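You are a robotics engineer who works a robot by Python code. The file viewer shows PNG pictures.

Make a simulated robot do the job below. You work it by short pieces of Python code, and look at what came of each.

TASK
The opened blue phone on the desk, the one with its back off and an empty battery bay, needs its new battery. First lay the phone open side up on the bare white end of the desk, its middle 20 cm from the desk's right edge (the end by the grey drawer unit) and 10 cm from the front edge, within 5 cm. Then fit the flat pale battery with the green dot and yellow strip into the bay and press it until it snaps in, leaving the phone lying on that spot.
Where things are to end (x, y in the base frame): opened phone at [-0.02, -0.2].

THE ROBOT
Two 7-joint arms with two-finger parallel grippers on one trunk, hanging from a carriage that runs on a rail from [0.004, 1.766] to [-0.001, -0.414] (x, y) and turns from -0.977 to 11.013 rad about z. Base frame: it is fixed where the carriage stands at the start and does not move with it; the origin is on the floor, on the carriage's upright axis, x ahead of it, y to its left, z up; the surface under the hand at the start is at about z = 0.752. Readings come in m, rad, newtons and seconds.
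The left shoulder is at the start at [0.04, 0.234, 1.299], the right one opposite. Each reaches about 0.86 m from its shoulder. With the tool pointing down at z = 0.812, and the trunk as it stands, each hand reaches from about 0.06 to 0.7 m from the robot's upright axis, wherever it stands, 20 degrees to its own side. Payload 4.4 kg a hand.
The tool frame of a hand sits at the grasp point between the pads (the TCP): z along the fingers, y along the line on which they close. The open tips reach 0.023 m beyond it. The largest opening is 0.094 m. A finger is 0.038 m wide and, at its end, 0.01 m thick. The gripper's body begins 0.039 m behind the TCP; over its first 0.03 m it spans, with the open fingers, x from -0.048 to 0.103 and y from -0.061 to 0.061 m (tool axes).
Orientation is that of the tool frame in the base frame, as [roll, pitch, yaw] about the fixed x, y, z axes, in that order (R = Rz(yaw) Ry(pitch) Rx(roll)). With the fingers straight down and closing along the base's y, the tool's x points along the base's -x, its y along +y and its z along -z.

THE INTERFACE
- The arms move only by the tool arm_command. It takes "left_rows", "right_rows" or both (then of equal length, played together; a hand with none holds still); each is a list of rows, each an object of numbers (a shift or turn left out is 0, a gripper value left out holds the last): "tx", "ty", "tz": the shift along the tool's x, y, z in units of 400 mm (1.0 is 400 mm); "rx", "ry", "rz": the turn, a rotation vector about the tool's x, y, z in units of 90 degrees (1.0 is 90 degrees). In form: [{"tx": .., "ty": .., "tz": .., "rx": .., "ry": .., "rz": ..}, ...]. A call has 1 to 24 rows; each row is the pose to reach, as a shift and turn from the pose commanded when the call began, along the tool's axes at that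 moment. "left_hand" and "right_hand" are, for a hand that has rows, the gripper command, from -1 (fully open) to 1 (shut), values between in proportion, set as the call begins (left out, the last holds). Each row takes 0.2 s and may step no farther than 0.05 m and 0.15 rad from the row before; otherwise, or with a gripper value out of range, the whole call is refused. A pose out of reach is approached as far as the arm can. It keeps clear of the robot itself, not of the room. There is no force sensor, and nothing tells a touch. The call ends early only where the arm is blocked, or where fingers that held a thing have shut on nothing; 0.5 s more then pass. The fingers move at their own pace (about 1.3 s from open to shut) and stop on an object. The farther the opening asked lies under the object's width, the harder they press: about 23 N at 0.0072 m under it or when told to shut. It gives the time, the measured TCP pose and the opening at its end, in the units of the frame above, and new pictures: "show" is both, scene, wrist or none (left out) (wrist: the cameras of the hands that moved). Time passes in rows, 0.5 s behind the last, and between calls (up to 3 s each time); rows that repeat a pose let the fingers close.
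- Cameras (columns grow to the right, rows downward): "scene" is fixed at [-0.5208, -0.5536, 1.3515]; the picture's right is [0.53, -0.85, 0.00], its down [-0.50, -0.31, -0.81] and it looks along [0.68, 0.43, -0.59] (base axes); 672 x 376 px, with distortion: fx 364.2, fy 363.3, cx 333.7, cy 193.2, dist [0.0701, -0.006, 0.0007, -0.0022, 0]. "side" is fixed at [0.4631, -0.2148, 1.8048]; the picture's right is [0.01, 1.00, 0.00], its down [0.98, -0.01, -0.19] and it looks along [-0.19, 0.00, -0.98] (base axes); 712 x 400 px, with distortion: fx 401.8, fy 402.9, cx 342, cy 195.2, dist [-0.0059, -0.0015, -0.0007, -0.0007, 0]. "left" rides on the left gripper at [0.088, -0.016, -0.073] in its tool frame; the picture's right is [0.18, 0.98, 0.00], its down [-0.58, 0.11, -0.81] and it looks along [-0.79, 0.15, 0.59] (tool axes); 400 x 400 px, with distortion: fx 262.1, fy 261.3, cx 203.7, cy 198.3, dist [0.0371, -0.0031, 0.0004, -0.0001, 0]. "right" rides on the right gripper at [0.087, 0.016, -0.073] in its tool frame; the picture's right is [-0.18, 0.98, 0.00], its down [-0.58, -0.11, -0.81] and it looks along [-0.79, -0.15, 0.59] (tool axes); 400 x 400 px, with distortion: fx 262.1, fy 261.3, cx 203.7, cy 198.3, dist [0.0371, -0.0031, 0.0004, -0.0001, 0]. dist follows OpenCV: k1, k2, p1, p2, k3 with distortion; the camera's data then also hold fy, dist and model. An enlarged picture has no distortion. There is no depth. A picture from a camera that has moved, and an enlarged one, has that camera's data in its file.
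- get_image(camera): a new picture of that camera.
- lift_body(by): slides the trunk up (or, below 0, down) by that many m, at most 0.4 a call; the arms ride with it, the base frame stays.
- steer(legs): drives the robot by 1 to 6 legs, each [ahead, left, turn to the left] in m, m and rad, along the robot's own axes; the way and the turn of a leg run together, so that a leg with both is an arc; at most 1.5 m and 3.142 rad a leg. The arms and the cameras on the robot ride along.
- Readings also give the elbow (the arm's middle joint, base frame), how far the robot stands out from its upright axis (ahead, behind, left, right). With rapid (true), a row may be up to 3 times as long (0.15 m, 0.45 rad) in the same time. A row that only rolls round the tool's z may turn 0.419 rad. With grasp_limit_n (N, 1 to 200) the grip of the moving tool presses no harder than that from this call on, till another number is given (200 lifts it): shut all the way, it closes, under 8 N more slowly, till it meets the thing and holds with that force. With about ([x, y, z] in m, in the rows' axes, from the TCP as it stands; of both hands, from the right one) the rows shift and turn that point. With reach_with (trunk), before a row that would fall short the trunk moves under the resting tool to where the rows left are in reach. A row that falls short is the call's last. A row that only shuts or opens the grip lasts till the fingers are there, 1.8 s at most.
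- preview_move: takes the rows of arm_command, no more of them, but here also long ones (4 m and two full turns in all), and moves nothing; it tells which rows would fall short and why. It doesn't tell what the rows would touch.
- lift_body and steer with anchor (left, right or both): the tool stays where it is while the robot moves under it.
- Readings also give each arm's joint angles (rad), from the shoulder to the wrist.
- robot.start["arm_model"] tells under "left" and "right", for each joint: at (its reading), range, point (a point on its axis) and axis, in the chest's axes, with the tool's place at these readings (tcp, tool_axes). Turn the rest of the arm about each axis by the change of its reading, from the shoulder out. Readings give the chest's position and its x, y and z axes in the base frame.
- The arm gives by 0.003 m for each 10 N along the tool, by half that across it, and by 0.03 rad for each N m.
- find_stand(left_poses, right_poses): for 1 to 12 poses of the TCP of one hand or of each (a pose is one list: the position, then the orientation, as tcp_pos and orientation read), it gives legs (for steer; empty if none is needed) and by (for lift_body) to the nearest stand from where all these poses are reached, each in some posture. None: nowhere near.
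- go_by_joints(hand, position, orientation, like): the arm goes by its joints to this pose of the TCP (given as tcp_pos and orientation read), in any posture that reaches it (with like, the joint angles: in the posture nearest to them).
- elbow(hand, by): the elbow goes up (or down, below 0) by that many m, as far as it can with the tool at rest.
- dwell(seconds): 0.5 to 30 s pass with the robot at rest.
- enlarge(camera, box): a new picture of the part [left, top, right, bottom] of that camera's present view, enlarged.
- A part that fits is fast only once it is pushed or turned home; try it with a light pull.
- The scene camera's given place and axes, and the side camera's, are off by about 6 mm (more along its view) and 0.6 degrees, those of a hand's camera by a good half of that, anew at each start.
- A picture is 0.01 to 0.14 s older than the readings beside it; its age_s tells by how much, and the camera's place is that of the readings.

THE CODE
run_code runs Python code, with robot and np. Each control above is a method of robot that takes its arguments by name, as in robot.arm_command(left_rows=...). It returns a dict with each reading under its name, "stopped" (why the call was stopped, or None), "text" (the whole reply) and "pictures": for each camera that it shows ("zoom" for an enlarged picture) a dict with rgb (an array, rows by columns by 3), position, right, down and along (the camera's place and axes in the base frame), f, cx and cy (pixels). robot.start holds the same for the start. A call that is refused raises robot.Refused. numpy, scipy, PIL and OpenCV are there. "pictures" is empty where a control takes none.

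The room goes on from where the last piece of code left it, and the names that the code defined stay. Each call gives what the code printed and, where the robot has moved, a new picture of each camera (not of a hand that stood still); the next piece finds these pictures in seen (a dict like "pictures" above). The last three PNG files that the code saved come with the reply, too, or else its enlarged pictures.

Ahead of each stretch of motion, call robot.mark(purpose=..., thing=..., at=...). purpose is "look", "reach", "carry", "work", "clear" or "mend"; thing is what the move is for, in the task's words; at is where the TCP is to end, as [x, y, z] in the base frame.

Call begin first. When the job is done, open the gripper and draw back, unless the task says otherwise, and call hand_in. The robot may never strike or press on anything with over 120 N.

Request:
begin()

```text
The code runs in /workdir/runs/start0.
time: 0.0
left_tcp_pos: [0.4486, -0.0137, 0.9577]
left_orientation: [-3.141, 0.0, 3.141]
left_grip_width: 0.094
left_joint angles: [0.62, 0.077, -0.88, 1.7, 0.569, -2.009, 1.021]
left_elbow: [0.2723, 0.239, 1.0067]
right_tcp_pos: [0.3996, -0.4132, 1.045]
right_orientation: [-3.139, 0.0, -3.14]
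right_grip_width: 0.0939
right_joint angles: [0.389, 1.22, -0.461, 2.077, 1.262, -1.686, 0.634]
right_elbow: [0.1177, -0.5794, 1.1766]
trunk travel left (down, up): [-0.516, 0.254]
robot x, y, heading: [0.0032, 0.0008, 0.0]
stands out: [0.502, 0.094, 0.31, 0.662]
chest position: [-0.0003, 0.0002, 1.2989]
chest axes: [[1.0, 0.0, 0.0], [0.0, 1.0, 0.0], [0.0, 0.0, 1.0]]
at 0 s; pictures: scene, right, left, side
```

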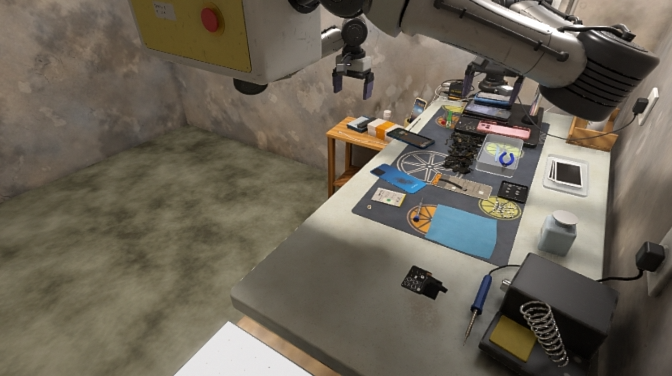

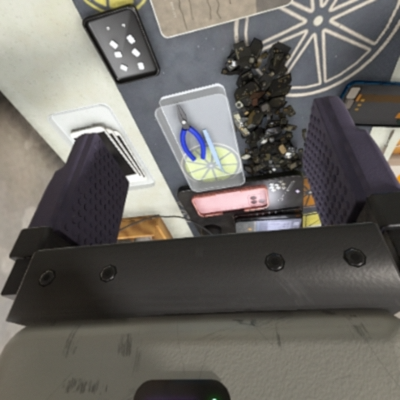

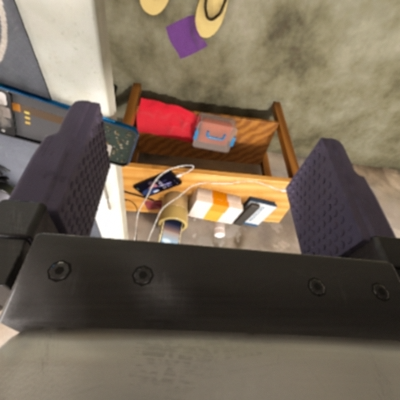

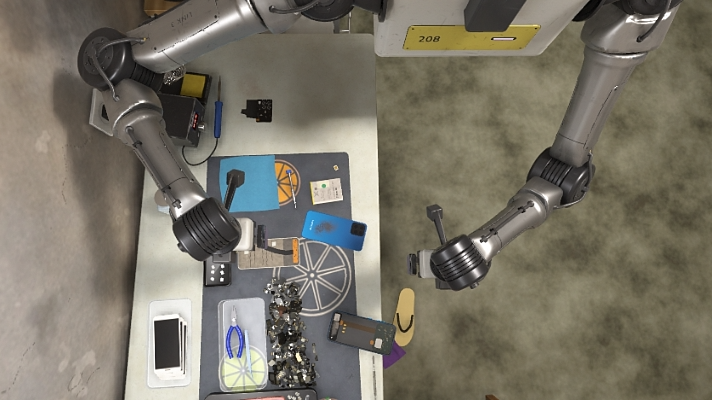

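```python
import numpy as np, cv2
from PIL import Image
print(robot.start.keys())
for k,v in robot.start['pictures'].items():
    print(k,{a:(b if a!='rgb' else b.shape) for a,b in v.items()})
print(robot.start['arm_model'])
def zoom(cam,box,name):
    r=robot.enlarge(camera=cam,box=box)
    p=r['pictures']['zoom']
    Image.fromarray(p['rgb']).save(name+'.png')
    print({a:(b if a!='rgb' else b.shape) for a,b in p.items()})
    return p
z1=zoom('side',[315,285,415,385],'z1')
z2=zoom('side',[290,155,370,235],'z2')
z3=zoom('scene',[370,105,450,165],'z3')
```

```text
dict_keys(['stopped', 'text', 'time', 'left_tcp_pos', 'left_orientation', 'left_grip_width', 'left_joint angles', 'left_elbow', 'right_tcp_pos', 'right_orientation', 'right_grip_width', 'right_joint angles', 'right_elbow', 'trunk travel left (down, up)', 'robot x, y, heading', 'stands out', 'chest position', 'chest axes', 'pictures', 'arm_model'])
scene {'position': array([-0.5208, -0.5536,  1.3515]), 'right': array([ 0.5326, -0.8464,  0.    ]), 'down': array([-0.4985, -0.3137, -0.8082]), 'along': array([ 0.684 ,  0.4305, -0.5889]), 'f': 364.2, 'cx': 333.7, 'cy': 193.2, 'fy': 363.3, 'dist': array([ 0.0701, -0.006 ,  0.0007, -0.0022,  0.    ]), 'model': 'radial', 'age_s': 0.046, 'rgb': (376, 672, 3)}
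right {'position': array([ 0.3131, -0.3955,  1.1162]), 'right': array([ 0.1862,  0.9825, -0.0021]), 'down': array([ 0.5814, -0.1085,  0.8063]), 'along': array([ 0.792 , -0.1513, -0.5915]), 'f': 262.1, 'cx': 203.7, 'cy': 198.3, 'fy': 261.3, 'dist': array([ 0.0371, -0.0031,  0.0004, -0.0001,  0.    ]), 'model': 'radial', 'age_s': 0.033, 'rgb': (400, 400, 3)}
left {'position': array([ 0.362 , -0.0292,  1.031 ]), 'right': array([-1.836e-01,  9.830e-01, -2.000e-04]), 'down': array([0.5821, 0.1088, 0.8058]), 'along': array([ 0.7922,  0.1478, -0.5921]), 'f': 262.1, 'cx': 203.7, 'cy': 198.3, 'fy': 261.3, 'dist': array([ 0.0371, -0.0031,  0.0004, -0.0001,  0.    ]), 'model': 'radial', 'age_s': 0.032, 'rgb': (400, 400, 3)}
side {'position': array([ 0.4631, -0.2148,  1.8048]), 'right': array([0.0089, 1.    , 0.    ]), 'down': array([ 0.9827, -0.0087, -0.1851]), 'along': array([-0.1851,  0.0016, -0.9827]), 'f': 401.8, 'cx': 342.0, 'cy': 195.2, 'fy': 402.9, 'dist': array([-0.0059, -0.0015, -0.0007, -0.0007,  0.    ]), 'model': 'radial', 'age_s': 0.031, 'rgb': (400, 712, 3)}
{'left': {'at': [0.62029, 0.07627, -0.88034, 1.69978, 0.56863, -2.00905, 1.02102], 'range': [[-1.15192, 2.96706], [-0.40143, 2.56563], [-2.56563, 2.56563], [0.03491, 2.51327], [-2.86234, 2.86234], [-2.00713, 2.00713], [-3.00197, 3.00197]], 'point': [[0.04, 0.1614, 0.0], [0.04, 0.2344, 0.0], [0.1051, 0.2429, -0.0911], [0.2743, 0.2388, -0.2937], [0.3438, 0.1577, -0.2734], [0.4486, -0.0132, -0.1795], [0.4486, -0.0132, -0.2345]], 'axis': [[0.0, -1.0, 0.0], [0.8137, 0.0, 0.5813], [-0.5796, -0.0761, 0.8113], [-0.5991, -0.6351, -0.4876], [-0.4732, 0.7721, -0.4242], [-0.8526, -0.5226, 0.0], [0.0001, -0.0001, 1.0]], 'slides': [False, False, False, False, False, False, False], 'tcp': [0.4486, -0.0132, -0.3415], 'tool_axes':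 [[-1.0, -0.0001, 0.0001], [-0.0001, 1.0, 0.0001], [-0.0001, 0.0001, -1.0]]}, 'right': {'at': [0.38973, 1.21911, -0.46007, 2.07729, 1.26257, -1.68669, 0.6339], 'range': [[-1.15192, 2.96706], [-0.40143, 2.56563], [-2.56563, 2.56563], [0.03491, 2.51327], [-2.86234, 2.86234], [-2.00713, 2.00713], [-3.00197, 3.00197]], 'point': [[0.04, -0.1614, 0.0], [0.04, -0.2343, 0.0], [0.0547, -0.3398, -0.0358], [0.1199, -0.5812, -0.1207], [0.2217, -0.5431, -0.1181], [0.3987, -0.4127, -0.0926], [0.3988, -0.4128, -0.1476]], 'axis': [[0.0, -1.0, 0.0], [-0.925, 0.0, -0.3799], [0.1309, -0.9388, -0.3186], [0.0911, -0.3086, 0.9468], [0.7997, 0.5892, 0.1151], [0.593, -0.8052, 0.001], [0.0002, -0.0011, -1.0]], 'slides': [False, False, False, False, False, False, False], 'tcp': [0.3988, -0.4129, -0.2546], 'tool_axes': [[-1.0, -0.0009, -0.0002], [-0.0009, 1.0, -0.0011], [0.0002, -0.0011, -1.0]]}}
{'position': array([ 0.4631, -0.2148,  1.8048]), 'right': array([0.0089, 1.    , 0.    ]), 'down': array([ 0.9827, -0.0087, -0.1851]), 'along': array([-0.1851,  0.0016, -0.9827]), 'f': 1594.3, 'cx': 264.3, 'cy': -355.5, 'age_s': 0.031, 'rgb': (398, 712, 3)}
{'position': array([ 0.4631, -0.2148,  1.8048]), 'right': array([0.0089, 1.    , 0.    ]), 'down': array([ 0.9827, -0.0087, -0.1851]), 'along': array([-0.1851,  0.0016, -0.9827]), 'f': 2003.1, 'cx': 415.6, 'cy': 199.6, 'age_s': 0.031, 'rgb': (398, 712, 3)}
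{'position': array([-0.5208, -0.5536,  1.3515]), 'right': array([ 0.5326, -0.8464,  0.    ]), 'down': array([-0.4985, -0.3137, -0.8082]), 'along': array([ 0.684 ,  0.4305, -0.5889]), 'f': 2296.2, 'cx': -143.0, 'cy': 555.1, 'age_s': 0.046, 'rgb': (378, 672, 3)}
at 0 s; pictures: z1.png, z2.png, z3.png
```

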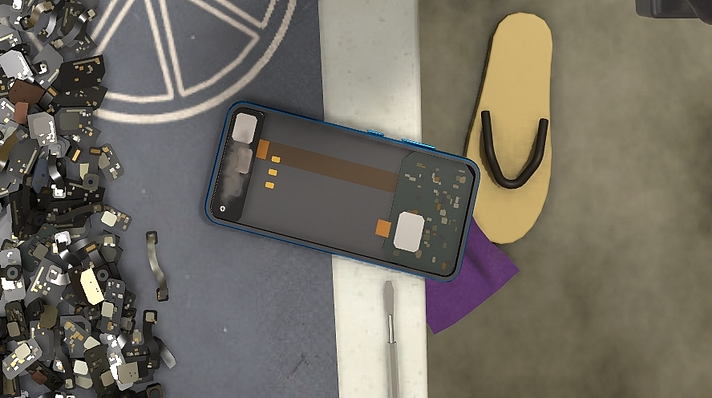

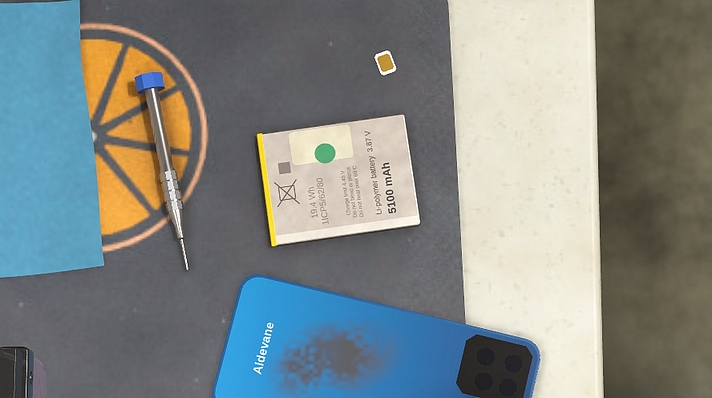

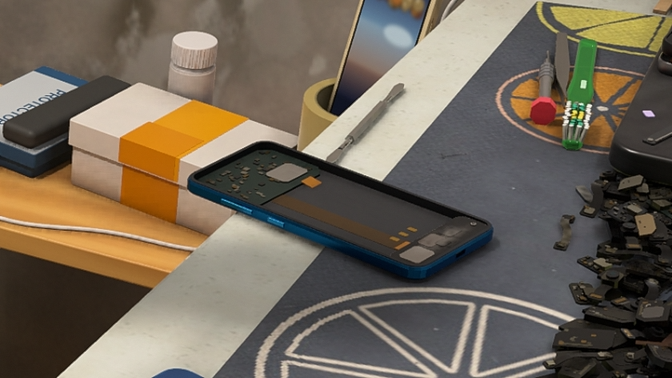

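```python
z4=zoom('side',[326,308,398,358],'z4')
z5=zoom('side',[302,170,352,212],'z5')
z6=zoom('scene',[360,175,430,215],'z6')
```

```text
{'position': array([ 0.4631, -0.2148,  1.8048]), 'right': array([0.0089, 1.    , 0.    ]), 'down': array([ 0.9827, -0.0087, -0.1851]), 'along': array([-0.1851,  0.0016, -0.9827]), 'f': 3188.5, 'cx': 196.6, 'cy': -893.5, 'age_s': 0.031, 'rgb': (398, 712, 3)}
{'position': array([ 0.4631, -0.2148,  1.8048]), 'right': array([0.0089, 1.    , 0.    ]), 'down': array([ 0.9827, -0.0087, -0.1851]), 'along': array([-0.1851,  0.0016, -0.9827]), 'f': 3810.7, 'cx': 498.1, 'cy': 238.4, 'age_s': 0.031, 'rgb': (398, 712, 3)}
{'position': array([-0.5208, -0.5536,  1.3515]), 'right': array([ 0.5326, -0.8464,  0.    ]), 'down': array([-0.4985, -0.3137, -0.8082]), 'along': array([ 0.684 ,  0.4305, -0.5889]), 'f': 3432.7, 'cx': -240.4, 'cy': 171.5, 'age_s': 0.046, 'rgb': (378, 672, 3)}
at 0 s; pictures: z4.png, z5.png, z6.png
```

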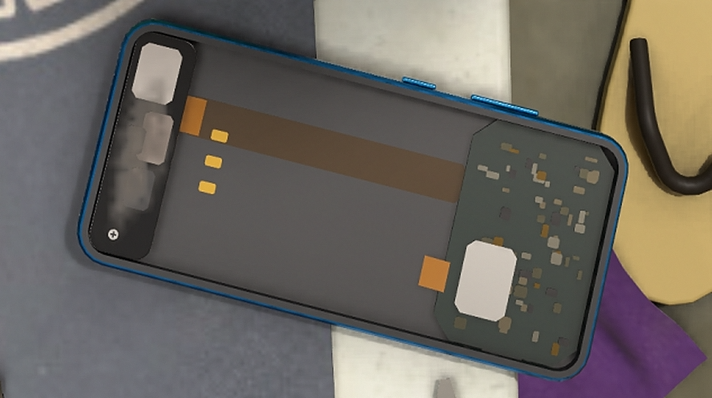

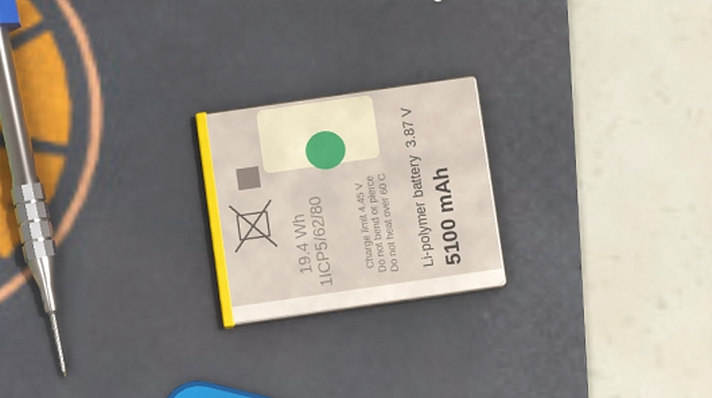

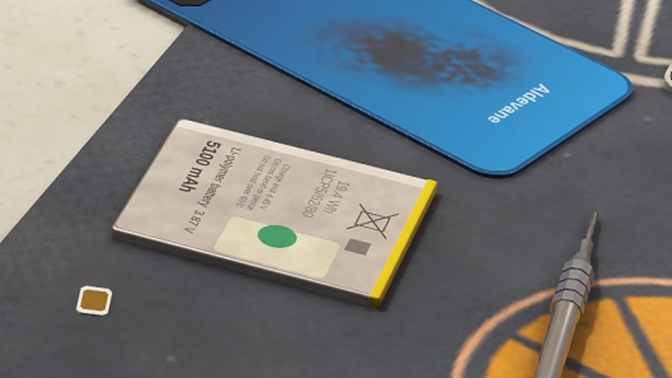

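```python
z7=zoom('side',[200,0,420,170],'z7')
z8=zoom('left',[0,60,150,190],'z8')
z9=zoom('scene',[382,120,438,154],'z9')
```

```text
{'position': array([ 0.4631, -0.2148,  1.8048]), 'right': array([0.0089, 1.    , 0.    ]), 'down': array([ 0.9827, -0.0087, -0.1851]), 'along': array([-0.1851,  0.0016, -0.9827]), 'f': 941.2, 'cx': 430.8, 'cy': 456.3, 'age_s': 0.031, 'rgb': (398, 712, 3)}
{'position': array([ 0.362 , -0.0292,  1.031 ]), 'right': array([-1.836e-01,  9.830e-01, -2.000e-04]), 'down': array([0.5821, 0.1088, 0.8058]), 'along': array([ 0.7922,  0.1478, -0.5921]), 'f': 715.9, 'cx': 545.1, 'cy': 398.6, 'age_s': 0.032, 'rgb': (400, 400, 3)}
{'position': array([-0.5208, -0.5536,  1.3515]), 'right': array([ 0.5326, -0.8464,  0.    ]), 'down': array([-0.4985, -0.3137, -0.8082]), 'along': array([ 0.684 ,  0.4305, -0.5889]), 'f': 4036.2, 'cx': -506.3, 'cy': 810.7, 'age_s': 0.046, 'rgb': (378, 672, 3)}
at 0 s; pictures: z7.png, z8.png, z9.png
```

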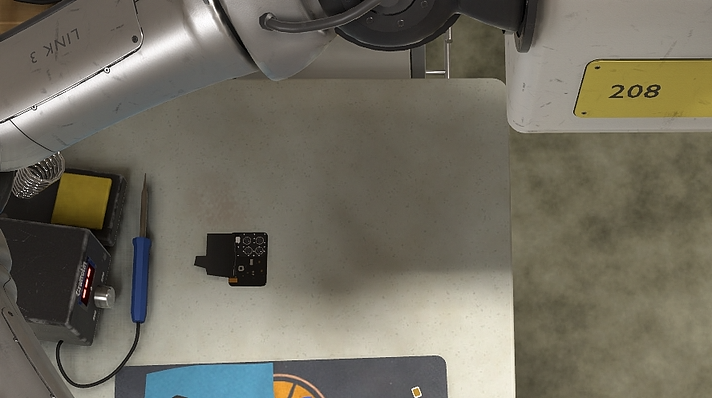

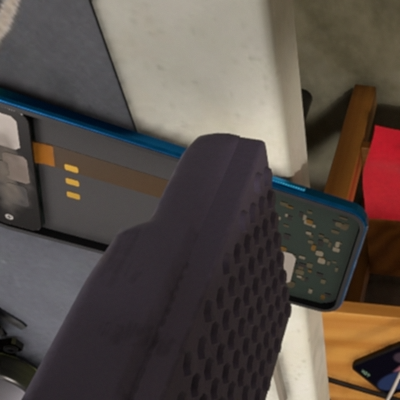

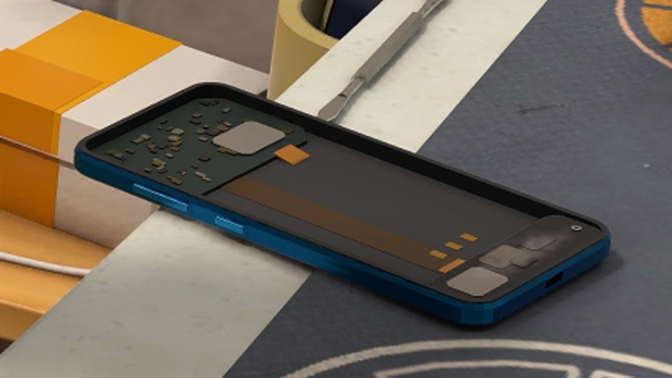

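```python
def ray(p,u,v):
    if 'dist' in p and p.get('dist') is not None:
        K=np.array([[p['f'],0,p['cx']],[0,p.get('fy',p['f']),p['cy']],[0,0,1]])
        x,y=cv2.undistortPoints(np.array([[[u,v]]],float),K,np.array(p['dist']))[0,0]
    else:
        x=(u-p['cx'])/p['f']; y=(v-p['cy'])/p['f']
    d=x*np.array(p['right'])+y*np.array(p['down'])+np.array(p['along'])
    return np.array(p['position']),d/np.linalg.norm(d)
def onz(p,u,v,z):
    o,d=ray(p,u,v); return o+d*(z-o[2])/d[2]
def tri(*obs):
    A=np.zeros((3,3));b=np.zeros(3)
    rs=[ray(*o) for o in obs]
    for o,d in rs:
        M=np.eye(3)-np.outer(d,d);A+=M;b+=M@o
    X=np.linalg.solve(A,b)
    return X,[np.linalg.norm(np.cross(X-o,d)) for o,d in rs]
def proj(p,X):
    d=np.array(X)-p['position']; z=d@p['along']
    return np.array([p['cx']+p['f']*(d@p['right'])/z,p['cy']+p['f']*(d@p['down'])/z])
np.set_printoptions(precision=4,suppress=True)
print('green',tri((z5,325,149),(z6,277,236)))
print('sim',tri((z2,385.5,62.5),(z6,94,300)))
print('bat corners')
for a,b in [((196,113),(380,299)),((475,76),(113,226)),((506,285),(181,120)),((223,327),(436,181))]:
    print(tri((z5,*a),(z6,*b)), onz(z5,*a,0.757))
print('contacts')
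for a,b,c in [((219,135),(438,254),(71,168)),((213,161.5),(453.5,246),(72.5,182)),((207,187),(469,238),(73.5,196))]:
    print(tri((z4,*a),(z9,*b)),tri((z4,*a),(z8,*c)),tri((z4,*a),(z9,*b),(z8,*c)))
print('screw',tri((z4,113,234),(z9,576,228)),tri((z4,113,234),(z8,9,216)))
print('orange',tri((z4,433.5,273.5),(z9,291.5,154)))
for a in [(130,15),(634,140),(577,388),(72,256)]:
    print(onz(z4,*a,0.76))
print('desk')
for a in [(300,79),(480,79),(508,110),(514,390)]:
    print(onz(z7,*a,0.75))
for a in [(509,10),(518,390)]:
    print(onz(z4,*a,0.75))
print('board',onz(z7,240,260,0.755),onz(z7,267,233,0.755),onz(z7,267,287,0.755))
```

```text
green (array([ 0.2364, -0.259 ,  0.7464]), [np.float64(0.0031383860152332686), np.float64(0.0031383860152333107)])
sim (array([ 0.1854, -0.2259,  0.7426]), [np.float64(0.003153039710000368), np.float64(0.003153039710000212)])
bat corners
(array([ 0.2256, -0.2961,  0.7458]), [np.float64(0.002819887404922013), np.float64(0.002819887404922073)]) [ 0.2291 -0.2978  0.757 ]
(array([ 0.2153, -0.2163,  0.7462]), [np.float64(0.0031805312365727058), np.float64(0.003180531236572758)]) [ 0.2191 -0.2192  0.757 ]
(array([ 0.2758, -0.2082,  0.7451]), [np.float64(0.0029980304531219294), np.float64(0.0029980304531219033)]) [ 0.279 -0.211  0.757]
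(array([ 0.2872, -0.2875,  0.7459]), [np.float64(0.003416279942280968), np.float64(0.003416279942281048)]) [ 0.2902 -0.29    0.757 ]
contacts
(array([ 0.5963, -0.2059,  0.7443]), [np.float64(0.0031965889208679685), np.float64(0.0031965889208678193)]) (array([ 0.598 , -0.2071,  0.7522]), [np.float64(0.002446449848400476), np.float64(0.0024464498484005064)]) (array([ 0.5977, -0.2061,  0.7474]), [np.float64(0.0029195297891350725), np.float64(0.005177244231989779), np.float64(0.004718820943005969)])
(array([ 0.6044, -0.2079,  0.744 ]), [np.float64(0.003182183351768662), np.float64(0.0031821833517687286)]) (array([ 0.606 , -0.209 ,  0.7523]), [np.float64(0.0025067214007379996), np.float64(0.002506721400738065)]) (array([ 0.6059, -0.2081,  0.7472]), [np.float64(0.002936160633531227), np.float64(0.005240123239558108), np.float64(0.004858116580099478)])
(array([ 0.6122, -0.2099,  0.7439]), [np.float64(0.0030962481169929173), np.float64(0.0030962481169928935)]) (array([ 0.6137, -0.2108,  0.7531]), [np.float64(0.0026644759972354933), np.float64(0.002664475997235466)]) (array([ 0.6137, -0.2101,  0.7474]), [np.float64(0.002948702326940905), np.float64(0.0053663309437239045), np.float64(0.005225853789338464)])
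screw (array([ 0.6253, -0.2396,  0.7501]), [np.float64(0.0032009849793245876), np.float64(0.0032009849793244592)]) (array([ 0.6265, -0.2407,  0.7593]), [np.float64(0.002336158415174636), np.float64(0.0023361584151745354)])
orange (array([ 0.6392, -0.1382,  0.7424]), [np.float64(0.0032297050021131927), np.float64(0.0032297050021132235)])
[ 0.5587 -0.2368  0.76  ]
[ 0.598  -0.0786  0.76  ]
[ 0.6716 -0.0988  0.76  ]
[ 0.6312 -0.2552  0.76  ]
desk
[-0.2106 -0.3702  0.75  ]
[-0.2086 -0.1482  0.75  ]
[-0.1665 -0.1147  0.75  ]
[ 0.1873 -0.1162  0.75  ]
[ 0.5591 -0.1158  0.75  ]
[ 0.674  -0.1161  0.75  ]
board [ 0.0274 -0.4364  0.755 ] [-0.0063 -0.4053  0.755 ] [ 0.0613 -0.4037  0.755 ]
at 0 s; pictures: none, as the robot has not moved
```

```python
from scipy.spatial.transform import Rotation as Rot
def ori(deg): return [np.pi,0,np.radians(deg)]   # tool x direction = deg
for hand in ['left','right']:
  for flip in [0,180]:
    P={'phone':[0.611,-0.182,0.777]+ori(76+flip),'phoneup':[0.611,-0.182,0.86]+ori(76+flip),'bat':[0.254,-0.254,0.777]+ori(97.6+flip),
     'tgt':[-0.02,-0.215,0.777]+ori(90+flip),'tgtup':[-0.02,-0.215,0.86]+ori(90+flip)}
    r=robot.find_stand(**{hand+'_poses':[list(map(float,p)) for p in P.values()]})
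    print(hand,flip,'ALL',r['text'])
    for k,p in P.items():
        r=robot.find_stand(**{hand+'_poses':[list(map(float,p))]})
        print('   ',k,r['text'].replace('\n',' | '))
g1=zoom('scene',[320,40,390,105],'g1')
g2=zoom('left',[250,110,400,260],'g2')
g3=zoom('side',[395,225,465,305],'g3')
```

```text
left 0 ALL legs: [[0.0, 0.0, -1.047]]
by: -0.1
    phone legs: [[-0.0002, -0.0771, 0.0], [0.0, 0.0, -0.524]] | by: -0.2
    phoneup legs: [[-0.0002, -0.0771, 0.0], [0.0, 0.0, -0.524]] | by: -0.2
    bat legs: [] | by: -0.2
    tgt legs: [[-0.0002, -0.0771, 0.0]] | by: 0.0
    tgtup legs: [[-0.0002, -0.0771, 0.0]] | by: 0.0
left 180 ALL legs: [[0.0, 0.0, -1.047]]
by: -0.1
    phone legs: [[-0.0002, -0.0771, 0.0], [0.0, 0.0, -0.524]] | by: -0.2
    phoneup legs: [[-0.0002, -0.0771, 0.0], [0.0, 0.0, -0.524]] | by: -0.2
    bat legs: [] | by: -0.2
    tgt legs: [[-0.0002, -0.0771, 0.0]] | by: 0.0
    tgtup legs: [[-0.0002, -0.0771, 0.0]] | by: 0.0
right 0 ALL legs: [[0.0, 0.0, 0.524]]
by: 0.0
    phone legs: [[0.0, 0.0, 0.262]] | by: -0.2
    phoneup legs: [[0.0, 0.0, 0.262]] | by: -0.1
    bat legs: [] | by: 0.0
    tgt legs: [] | by: 0.0
    tgtup legs: [] | by: 0.0
right 180 ALL legs: [[0.0, 0.0, 0.524]]
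by: 0.0
    phone legs: [[0.0, 0.0, 0.262]] | by: -0.2
    phoneup legs: [[0.0, 0.0, 0.262]] | by: -0.1
    bat legs: [] | by: 0.0
    tgt legs: [] | by: 0.0
    tgtup legs: [] | by: 0.0
{'position': array([-0.5208, -0.5536,  1.3515]), 'right': array([ 0.5326, -0.8464,  0.    ]), 'down': array([-0.4985, -0.3137, -0.8082]), 'along': array([ 0.684 ,  0.4305, -0.5889]), 'f': 2153.6, 'cx': 210.3, 'cy': 898.2, 'age_s': 0.046, 'rgb': (378, 672, 3)}
{'position': array([ 0.362 , -0.0292,  1.031 ]), 'right': array([-0.1836,  0.983 , -0.0002]), 'down': array([0.5821, 0.1088, 0.8058]), 'along': array([ 0.7922,  0.1478, -0.5921]), 'f': 699.7, 'cx': -118.7, 'cy': 235.1, 'age_s': 0.032, 'rgb': (400, 400, 3)}
{'position': array([ 0.4631, -0.2148,  1.8048]), 'right': array([0.0089, 1.    , 0.    ]), 'down': array([ 0.9827, -0.0087, -0.1851]), 'along': array([-0.1851,  0.0016, -0.9827]), 'f': 1996.6, 'cx': -82.0, 'cy': -147.9, 'age_s': 0.031, 'rgb': (398, 712, 3)}
at 0 s; pictures: scene, side, g1.png, g2.png, g3.png
```

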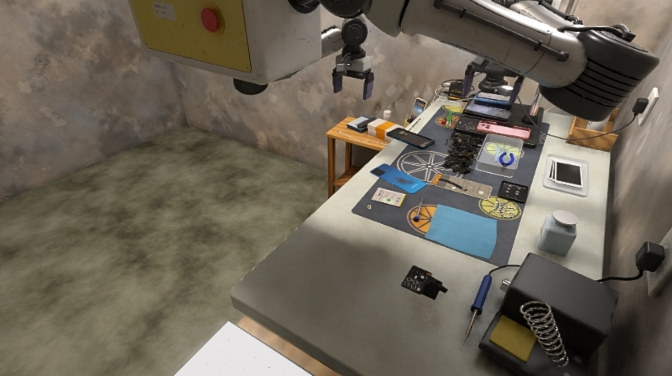

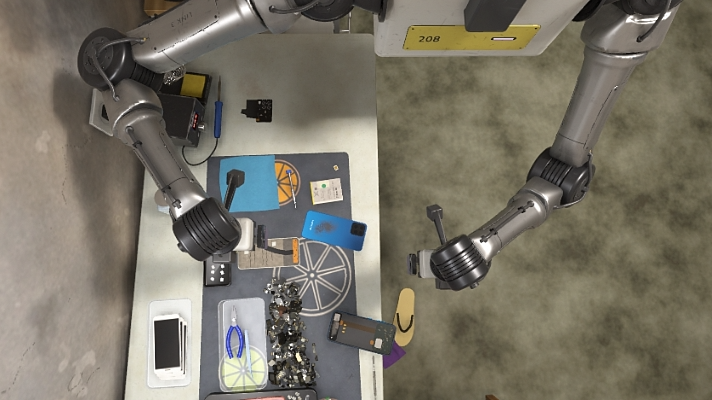

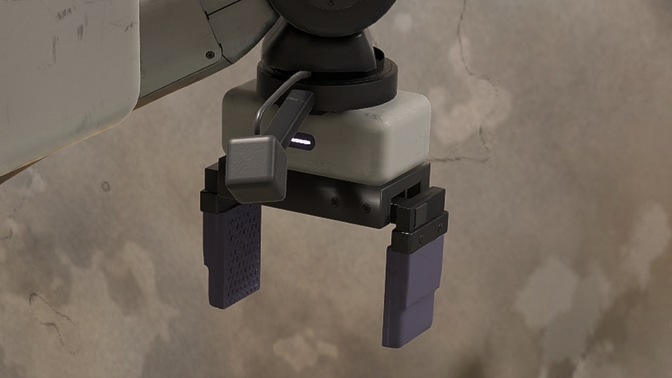

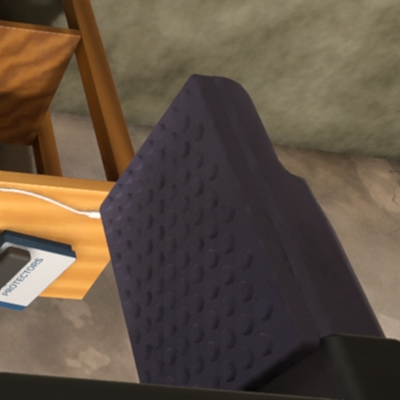

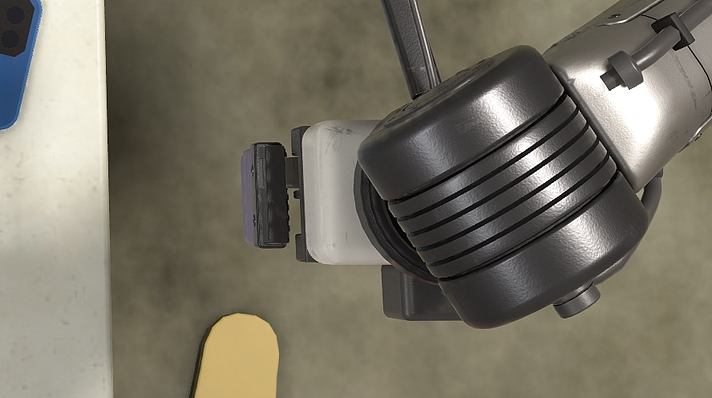

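```python
from scipy.optimize import least_squares
AM=robot.start['arm_model']
def fk(hand,q):
    m=AM[hand];T=np.eye(4);pts=[]
    for i in range(7):
        a=np.array(m['axis'][i]);a/=np.linalg.norm(a);p=np.array(m['point'][i])
        pts.append(T[:3,:3]@p+T[:3,3])
        R=Rot.from_rotvec(a*(q[i]-m['at'][i])).as_matrix()
        Ti=np.eye(4);Ti[:3,:3]=R;Ti[:3,3]=p-R@p;T=T@Ti
    return T[:3,:3]@np.array(m['tcp'])+T[:3,3],T[:3,:3]@np.array(m['tool_axes']).T,np.array(pts)
def Rof(o): return Rot.from_euler('xyz',o).as_matrix()
def ik(hand,q0,p,R,chest,head):
    Rc=Rot.from_euler('z',head).as_matrix();pl=Rc.T@(np.array(p)-chest);Rl=Rc.T@R
    rg=np.array(AM[hand]['range']);mid=rg.mean(1);hw=(rg[:,1]-rg[:,0])/2
    def f(q):
        a,b,_=fk(hand,q)
        return np.r_[(a-pl)*100,Rot.from_matrix(b@Rl.T).as_rotvec()*30,(q-q0)*0.3,0.25*((q-mid)/hw)**4]
    s=least_squares(f,np.clip(q0,rg[:,0]+1e-3,rg[:,1]-1e-3),bounds=(rg[:,0],rg[:,1]))
    a,b,pts=fk(hand,s.x)
    return s.x,np.linalg.norm(a-pl),np.min(np.minimum(s.x-rg[:,0],rg[:,1]-s.x)),Rc@pts[3]+chest
def sim(hand,dy,head,dz,flip):
    chest=np.array([0,dy,1.299+dz]);q=np.array(AM[hand]['at']);Rc=Rot.from_euler('z',head).as_matrix()
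    p=Rc@np.array(AM[hand]['tcp'])+chest;yaw=180+np.degrees(head)
    print('==',hand,dy,head,dz,flip)
    for nm,pt,y in [('ph',[0.611,-0.182,0.777],76),('mid',[0.3,-0.2,0.86],83),('tg',[-0.02,-0.215,0.777],90),('bat',[0.254,-0.254,0.777],97.6),('tgup',[-0.02,-0.215,0.88],90)]:
        y+=flip
        for s in np.linspace(0,1,6)[1:]:
            q,e,mg,el=ik(hand,q,p+(np.array(pt)-p)*s,Rof(ori(yaw+(y-yaw)*s)),chest,head)
        p=np.array(pt);yaw=y
        print(nm,q.round(2),round(e,4),round(mg,2),el.round(2))
sim('left',0,-0.8,-0.0,0)
sim('left',0,-0.95,0,0)
sim('right',0,0.524,0,0)
sim('right',0,0.524,0,180)
sim('right',0.2,0.524,-0.05,0)
S=robot.start['pictures']
print('back edge',onz(S['side'],124,390,0.75),onz(S['side'],140,200,0.75),onz(S['scene'],605,230,0.75))
w=zoom('scene',[470,0,672,300],'w1')
```

```text
== left 0 -0.8 -0.0 0
ph [ 0.78  0.59 -1.18  1.07  1.04 -1.19 -0.56] 0.0 0.82 [0.49 0.09 1.07]
mid [ 0.71  0.51 -1.41  1.95  0.78 -1.57  0.48] 0.0 0.43 [0.47 0.08 1.04]
tg [ 0.46 -0.13 -1.76  1.54  0.47 -1.57  1.02] 0.0 0.28 [ 0.25 -0.03  0.97]
bat [ 0.73  0.29 -1.58  1.6   0.75 -1.37  0.76] 0.0 0.63 [0.42 0.01 1.03]
tgup [ 0.71 -0.19 -1.83  1.8   0.74 -1.71  1.28] 0.0 0.21 [ 0.29 -0.1   1.02]
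== left 0 -0.95 0 0
ph [ 0.67  0.79 -1.13  1.24  1.07 -1.15 -0.46] 0.0 0.86 [0.52 0.1  1.09]
mid [ 0.62  0.65 -1.33  2.05  0.75 -1.57  0.56] 0.0 0.44 [0.49 0.07 1.05]
tg [ 0.46 -0.06 -1.71  1.6   0.46 -1.58  1.11] 0.0 0.35 [ 0.27 -0.06  0.96]
bat [ 0.71  0.43 -1.56  1.7   0.74 -1.36  0.88] 0.0 0.65 [ 0.45 -0.01  1.03]
tgup [ 0.75 -0.11 -1.81  1.86  0.76 -1.7   1.4 ] 0.0 0.29 [ 0.3  -0.14  1.02]
== right 0 0.524 0 0
ph [ 0.21  0.77 -0.42  1.37  0.82 -1.34  2.49] 0.0 0.51 [ 0.35 -0.36  1.03]
mid [-0.73  0.56  0.03  2.4   0.43 -1.6   2.6 ] 0.0001 0.11 [ 0.09 -0.45  1.04]
tg [-1.15  0.47 -0.61  2.11 -0.44 -1.    3.  ] 0.0062 0.0 [-0.03 -0.47  1.14]
bat [-0.9   0.7  -0.1   2.18  0.36 -1.17  2.45] 0.0 0.26 [ 0.09 -0.49  1.09]
tgup [-1.15  0.58 -0.78  2.43 -0.48 -1.34  3.  ] 0.0305 0.0 [-0.   -0.49  1.15]
== right 0 0.524 0 180
ph [ 0.41  0.94 -0.86  1.37  1.04 -1.15 -0.5 ] 0.0 0.86 [ 0.39 -0.38  1.09]
mid [-0.1   1.3  -1.    2.4   0.49 -1.17  0.29] 0.0 0.11 [ 0.33 -0.49  1.17]
tg [-0.53  0.8  -1.45  2.12 -0.46 -1.3   0.56] 0.0 0.4 [ 0.16 -0.47  1.05]
bat [-0.08  1.27 -1.31  2.18  0.21 -0.93  0.19] 0.0 0.33 [ 0.32 -0.49  1.16]
tgup [-0.57  0.87 -1.57  2.41 -0.57 -1.55  0.54] 0.0 0.1 [ 0.16 -0.49  1.08]
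== right 0.2 0.524 -0.05 0
ph [-0.05  1.22 -0.42  1.34  1.29 -1.06  2.25] 0.0 0.75 [ 0.34 -0.27  1.11]
mid [ 0.88  1.96 -2.15  2.3   0.64 -0.56  3.  ] 0.0001 0.0 [ 0.24 -0.34  1.31]
tg [ 0.75  2.   -2.57  2.3   0.27 -0.32  3.  ] 0.1617 0.0 [ 0.23 -0.34  1.33]
bat [ 1.07  1.83 -2.57  2.04  0.33 -0.35  3.  ] 0.0125 0.0 [ 0.26 -0.34  1.26]
tgup [ 0.67  2.29 -2.57  2.43  0.07 -0.29  3.  ] 0.121 0.0 [ 0.16 -0.32  1.42]
back edge [ 0.7456 -0.7524  0.75  ] [ 0.2728 -0.7519  0.75  ] [ 0.3979 -0.7443  0.75  ]
{'position': array([-0.5208, -0.5536,  1.3515]), 'right': array([ 0.5326, -0.8464,  0.    ]), 'down': array([-0.4985, -0.3137, -0.8082]), 'along': array([ 0.684 ,  0.4305, -0.5889]), 'f': 466.8, 'cx': 236.2, 'cy': 242.2, 'age_s': 0.046, 'rgb': (378, 672, 3)}
at 0 s; pictures: w1.png
```

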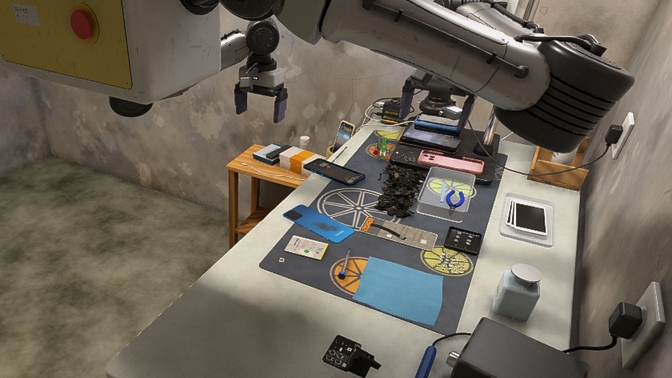

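```python
import time
def mosaic(cam,n=3,box=(0,0,400,400),scale=None):
    l,t,r,b=box;w=(r-l)/n;h=(b-t)/n;tiles=[]
    for i in range(n):
        for j in range(n):
            bx=[max(0,l+j*w-3),max(0,t+i*h-3),min(400,l+(j+1)*w+3),min(400,t+(i+1)*h+3)]
            tiles.append(robot.enlarge(camera=cam,box=[int(round(x)) for x in bx])['pictures']['zoom'])
    f=np.median([p['f'] for p in tiles])
    x0=min(-p['cx']/p['f'] for p in tiles);x1=max((p['rgb'].shape[1]-1-p['cx'])/p['f'] for p in tiles)
    y0=min(-p['cy']/p['f'] for p in tiles);y1=max((p['rgb'].shape[0]-1-p['cy'])/p['f'] for p in tiles)
    W=int((x1-x0)*f);H=int((y1-y0)*f);cx=-x0*f;cy=-y0*f
    out=np.zeros((H,W,3),np.uint8)
    for p in tiles:
        s=f/p['f'];M=np.array([[s,0,cx-s*p['cx']],[0,s,cy-s*p['cy']]])
        im=cv2.warpAffine(p['rgb'],M,(W,H),flags=cv2.INTER_CUBIC,borderMode=cv2.BORDER_REPLICATE)
        m=cv2.warpAffine(np.ones(p['rgb'].shape[:2],np.uint8),M,(W,H),flags=cv2.INTER_NEAREST)>0
        out[m]=im[m]
    q={k:tiles[0][k] for k in ['position','right','down','along']};q.update(f=f,cx=cx,cy=cy,rgb=out)
    return q
def save(p,n): Image.fromarray(p['rgb']).save(n+'.png')
t=time.time()
m0=mosaic('right',3);m0['st']=robot.start;save(m0,'m0');print(time.time()-t,m0['f'],m0['cx'],m0['cy'])
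robot.mark(purpose='reach',thing='opened blue phone',at=[0.611,-0.182,0.777])
st=robot.steer(legs=[[0,0,0.48]])
print(st['text'])
```

```text
5.4967732429504395 752.3 574.8991207034372 569.4
time: 1.9
left_tcp_pos: [0.4007, 0.2014, 0.9579]
left_orientation: [3.139, 0.001, -2.645]
left_grip_width: 0.094
left_joint angles: [0.62, 0.077, -0.88, 1.7, 0.569, -2.009, 1.021]
left_elbow: [0.1271, 0.3415, 1.0072]
right_tcp_pos: [0.5467, -0.1736, 1.0444]
right_orientation: [-3.14, 0.001, -2.645]
right_grip_width: 0.0939
right_joint angles: [0.391, 1.218, -0.461, 2.077, 1.262, -1.688, 0.634]
right_elbow: [0.381, -0.4543, 1.1784]
trunk travel left (down, up): [-0.516, 0.254]
robot x, y, heading: [-0.0007, -0.0017, 0.496]
stands out: [0.502, 0.094, 0.309, 0.663]
chest position: [-0.0003, 0.0, 1.2989]
chest axes: [[0.8795, 0.4759, -0.0001], [-0.4759, 0.8795, -0.0002], [0.0, 0.0002, 1.0]]
at 2 s; pictures: scene, right, left, side, m0.png
```

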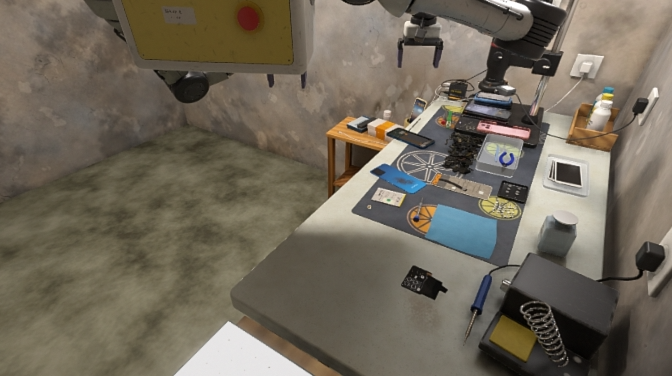

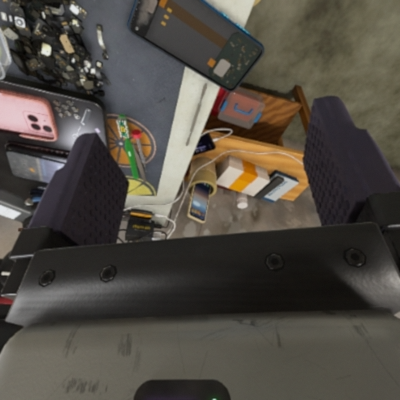

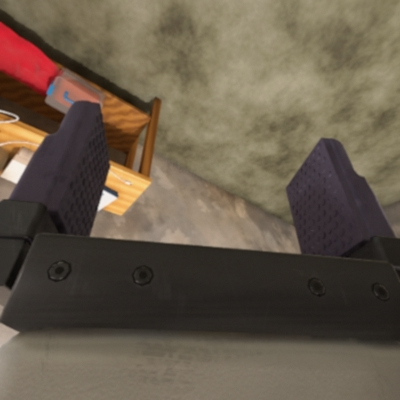

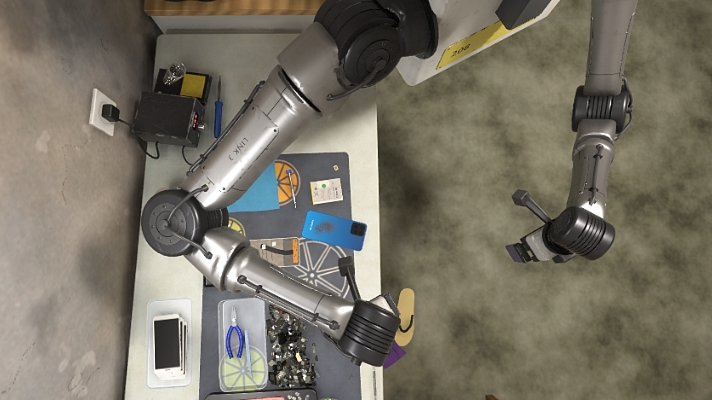

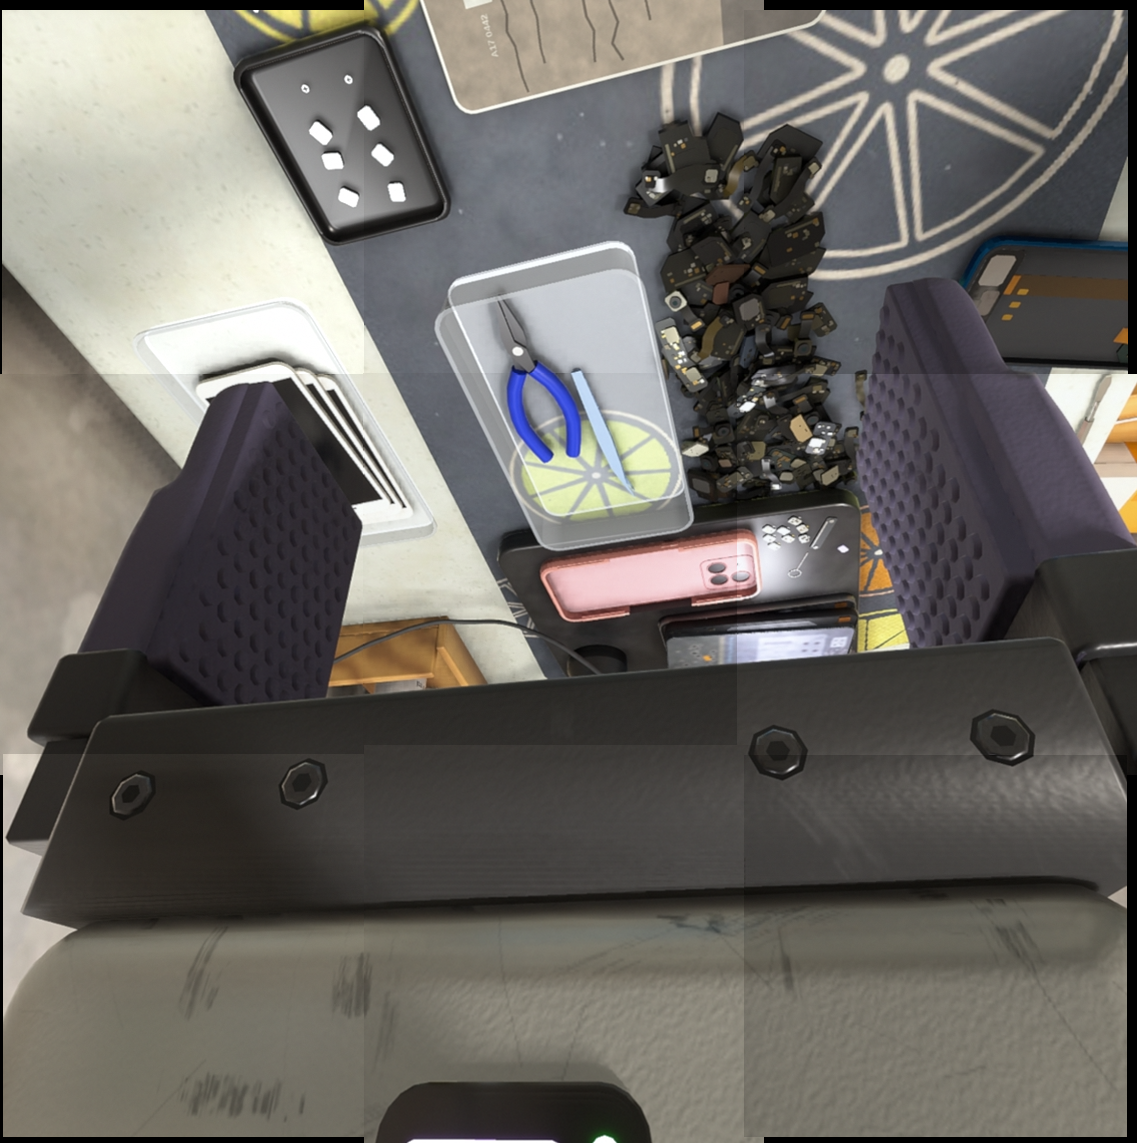

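```python
m1=mosaic('right',3);m1['st']=st
a1=mosaic('right',2,(125,0,270,110));save(a1,'a1')
print(a1['f'],a1['cx'],a1['cy'],a1['rgb'].shape)
from scipy.spatial.transform import Slerp
def pose(s): return np.array(s['right_tcp_pos']),Rof(s['right_orientation'])
cmd=list(pose(st))
def rows_for(pts,Rs,base=None):
    p0,R0=base or cmd;rows=[]
    for p,R in zip(pts,Rs):
        t=R0.T@(np.array(p)-p0)/0.4;r=Rot.from_matrix(R0.T@R).as_rotvec()/(np.pi/2)
        rows.append(dict(zip(['tx','ty','tz','rx','ry','rz'],map(float,np.r_[t,r]))))
    return rows
def ease(n): 
    s=np.arange(1,n+1)/n; return 0.5*(s*s*(3-2*s))+0.5*s
def line(p,R,n):
    s=ease(n);sl=Slerp([0,1],Rot.from_matrix([cmd[1],R]))
    return [cmd[0]+(np.array(p)-cmd[0])*k for k in s],[sl(min(k,1)).as_matrix() for k in s]
way=[([0.611,-0.182,0.86],256),([0.611,-0.182,0.777],256),([0.6,-0.182,0.83],256),([0.15,-0.2,0.83],266),([-0.02,-0.215,0.83],270),([-0.02,-0.215,0.777],270),([-0.02,-0.215,0.85],270),([0.254,-0.254,0.85],277),([0.254,-0.254,0.777],277)]
print(robot.preview_move(right_rows=rows_for([w[0] for w in way],[Rof(ori(w[1])) for w in way]))['text'])
p,R=pose(st)
im=m1['rgb'].copy()
for x in (-.019,.019):
    for y in (-.047,.047):
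        u=proj(m1,p+R@[x,y,0.023]);print(x,y,u);cv2.drawMarker(im,tuple(int(round(k)) for k in u),(255,0,0),cv2.MARKER_CROSS,12,1)
Image.fromarray(im).save('m1.png')
print(R.T@(m1['position']-p),R.T@m1['right'],R.T@m1['down'],R.T@m1['along'])
```

```text
1347.6999999999998 416.9674056011231 1030.0802175694805 (639, 770, 3)
every row is in reach
-0.019 -0.047 [358.2676 524.9841]
-0.019 0.047 [852.4592 462.8237]
0.019 -0.047 [258.7892 373.0868]
0.019 0.047 [882.1785 272.8382]
[ 0.0856  0.016  -0.072 ] [-0.1837  0.9829 -0.0009] [-0.582  -0.1096 -0.8057] [-0.7922 -0.1476  0.5922]
at 2 s; pictures: scene, side, a1.png, m1.png
```

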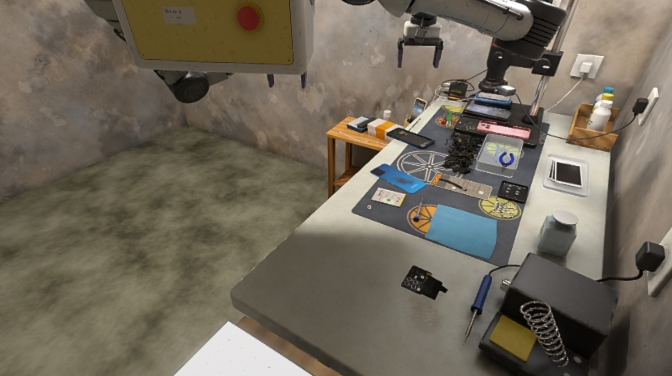

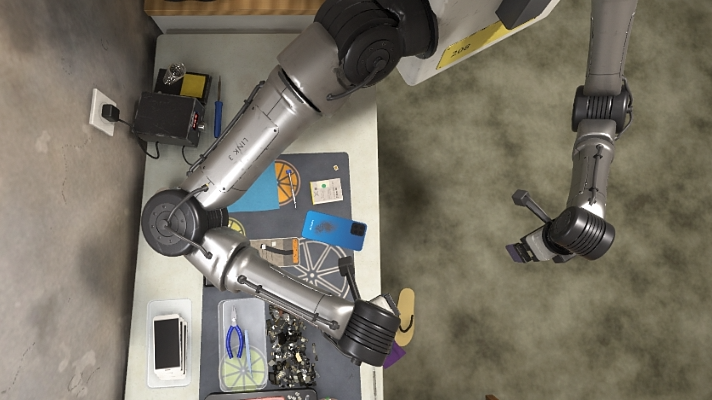

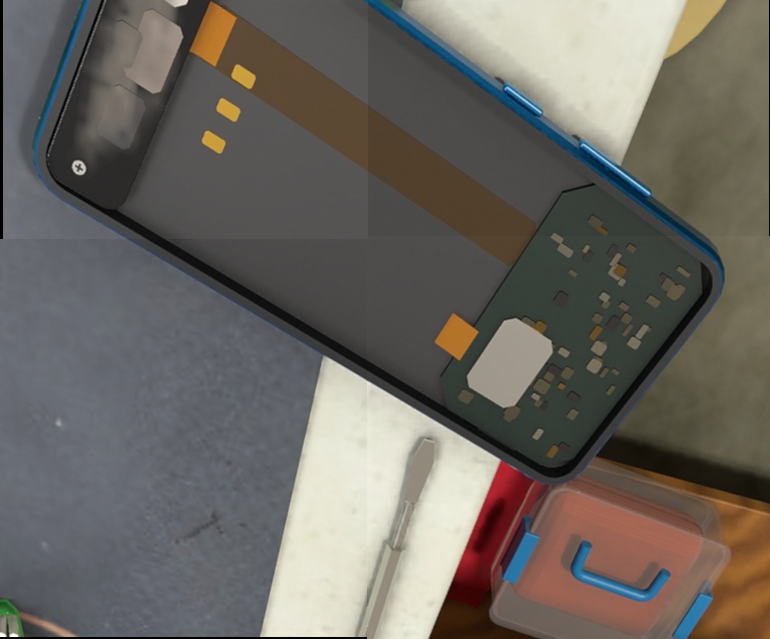

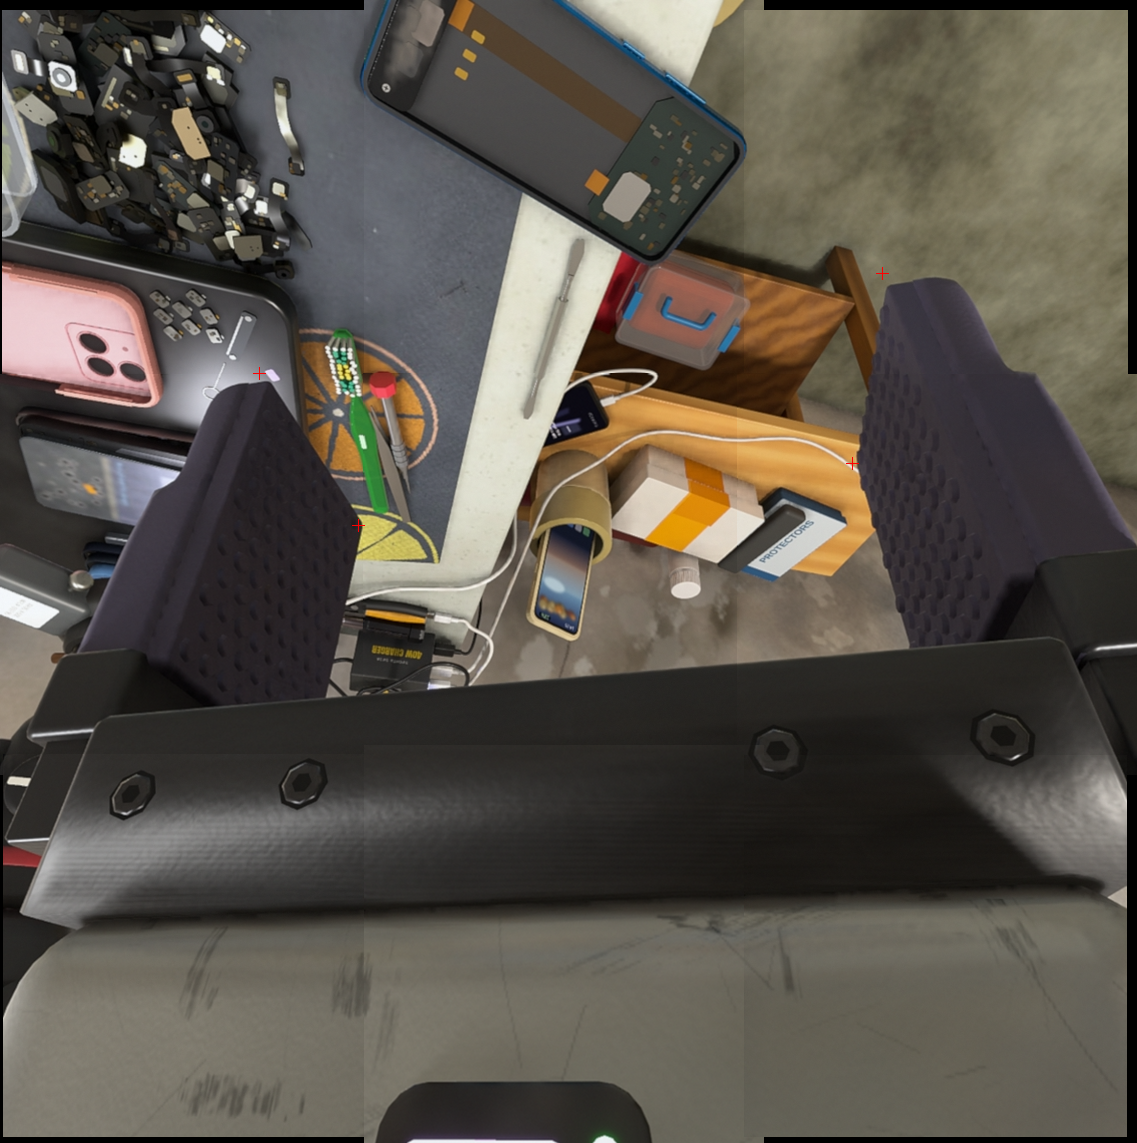

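```python
for a,b,c in [((1023,291.5),(243.5,76.5),(219,135)),((1015,304.5),(228,110),(213,161.5)),((1007.5,317),(213.5,142),(207,187))]:
    print(tri((m0,*a),(a1,*b)),tri((z4,*c),(a1,*b)))
print('screw',tri((z4,113,234),(a1,79,167.5)),'orange',tri((z4,433.5,273.5),(a1,456.5,336.5)))
print(tri((z8,9,216),(a1,79,167.5)))
print('orange slice centre',tri((m0,876,552),(m1,338,412)))
print('chip',tri((m0,843.5,549),(m1,272,376)))
```

```text
(array([ 0.5923, -0.2021,  0.7537]), [np.float64(0.0009792429275446608), np.float64(0.000979242927544742)]) (array([ 0.5991, -0.2052,  0.7314]), [np.float64(0.0036009163075213027), np.float64(0.0036009163075213547)])
(array([ 0.6001, -0.2042,  0.7537]), [np.float64(0.000958318000711666), np.float64(0.0009583180007115495)]) (array([ 0.6073, -0.2073,  0.7315]), [np.float64(0.003517427270625447), np.float64(0.0035174272706254253)])
(array([ 0.6077, -0.2061,  0.7538]), [np.float64(0.0009550692594879023), np.float64(0.0009550692594880695)]) (array([ 0.6151, -0.2094,  0.7324]), [np.float64(0.003486667021272788), np.float64(0.0034866670212727853)])
screw (array([ 0.6291, -0.2401,  0.7368]), [np.float64(0.002969518502475067), np.float64(0.002969518502475014)]) orange (array([ 0.6384, -0.1374,  0.7448]), [np.float64(0.004331384472101404), np.float64(0.004331384472101471)])
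(array([ 0.6178, -0.2332,  0.7679]), [np.float64(0.0018673476595669127), np.float64(0.0018673476595670129)])
orange slice centre (array([ 0.8329, -0.2457,  0.7424]), [np.float64(0.0014026260149313872), np.float64(0.0014026260149314278)])
chip (array([ 0.7905, -0.2805,  0.7677]), [np.float64(0.0005827326069645155), np.float64(0.0005827326069644703)])
at 2 s; pictures: none, as the robot has not moved
```

```python
log=[]
def go(pts,Rs,**kw):
    global st,cmd
    st=robot.arm_command(right_rows=rows_for(pts,Rs),**kw)
    if st['stopped']:
        print('STOPPED',st['text']);cmd=list(pose(st))
    else: cmd=[np.array(pts[-1],float),Rs[-1]]
    log.append((cmd[0].copy(),st))
    print('cmd',cmd[0],'tcp',st['right_tcp_pos'],st['right_orientation'],'w',st['right_grip_width'],'q',st['right_joint angles'],'chest',st['chest position'])
    return st
go(*line([0.607,-0.178,0.825],Rof(ori(256)),10))
print(st['text'])
m2=mosaic('right',3);m2['st']=st;save(m2,'m2')
```

```text
cmd [ 0.607 -0.178  0.825] tcp [0.6091, -0.1763, 0.8246] [3.136, -0.003, -1.814] w 0.0939 q [0.393, 0.944, -0.74, 1.487, 1.004, -1.304, -0.487] chest [-0.0003, 0.0001, 1.299]
time: 4.4
left_tcp_pos: [0.4007, 0.2018, 0.958]
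left_orientation: [3.14, -0.001, -2.645]
left_grip_width: 0.094
left_joint angles: [0.62, 0.077, -0.88, 1.7, 0.569, -2.009, 1.021]
left_elbow: [0.1292, 0.3406, 1.0053]
right_tcp_pos: [0.6091, -0.1763, 0.8246]
right_orientation: [3.136, -0.003, -1.814]
right_grip_width: 0.0939
right_joint angles: [0.393, 0.944, -0.74, 1.487, 1.004, -1.304, -0.487]
right_elbow: [0.3858, -0.3898, 1.0916]
right joints allow a turn about the tool's z of: [5.061, -2.618]
trunk travel left (down, up): [-0.516, 0.254]
robot x, y, heading: [-0.0007, -0.0017, 0.496]
stands out: [0.51, 0.094, 0.31, 0.604]
chest position: [-0.0003, 0.0001, 1.299]
chest axes: [[0.8793, 0.4763, 0.0], [-0.4763, 0.8793, -0.0001], [0.0, 0.0001, 1.0]]
at 4 s; pictures: scene, right, side, m2.png
```

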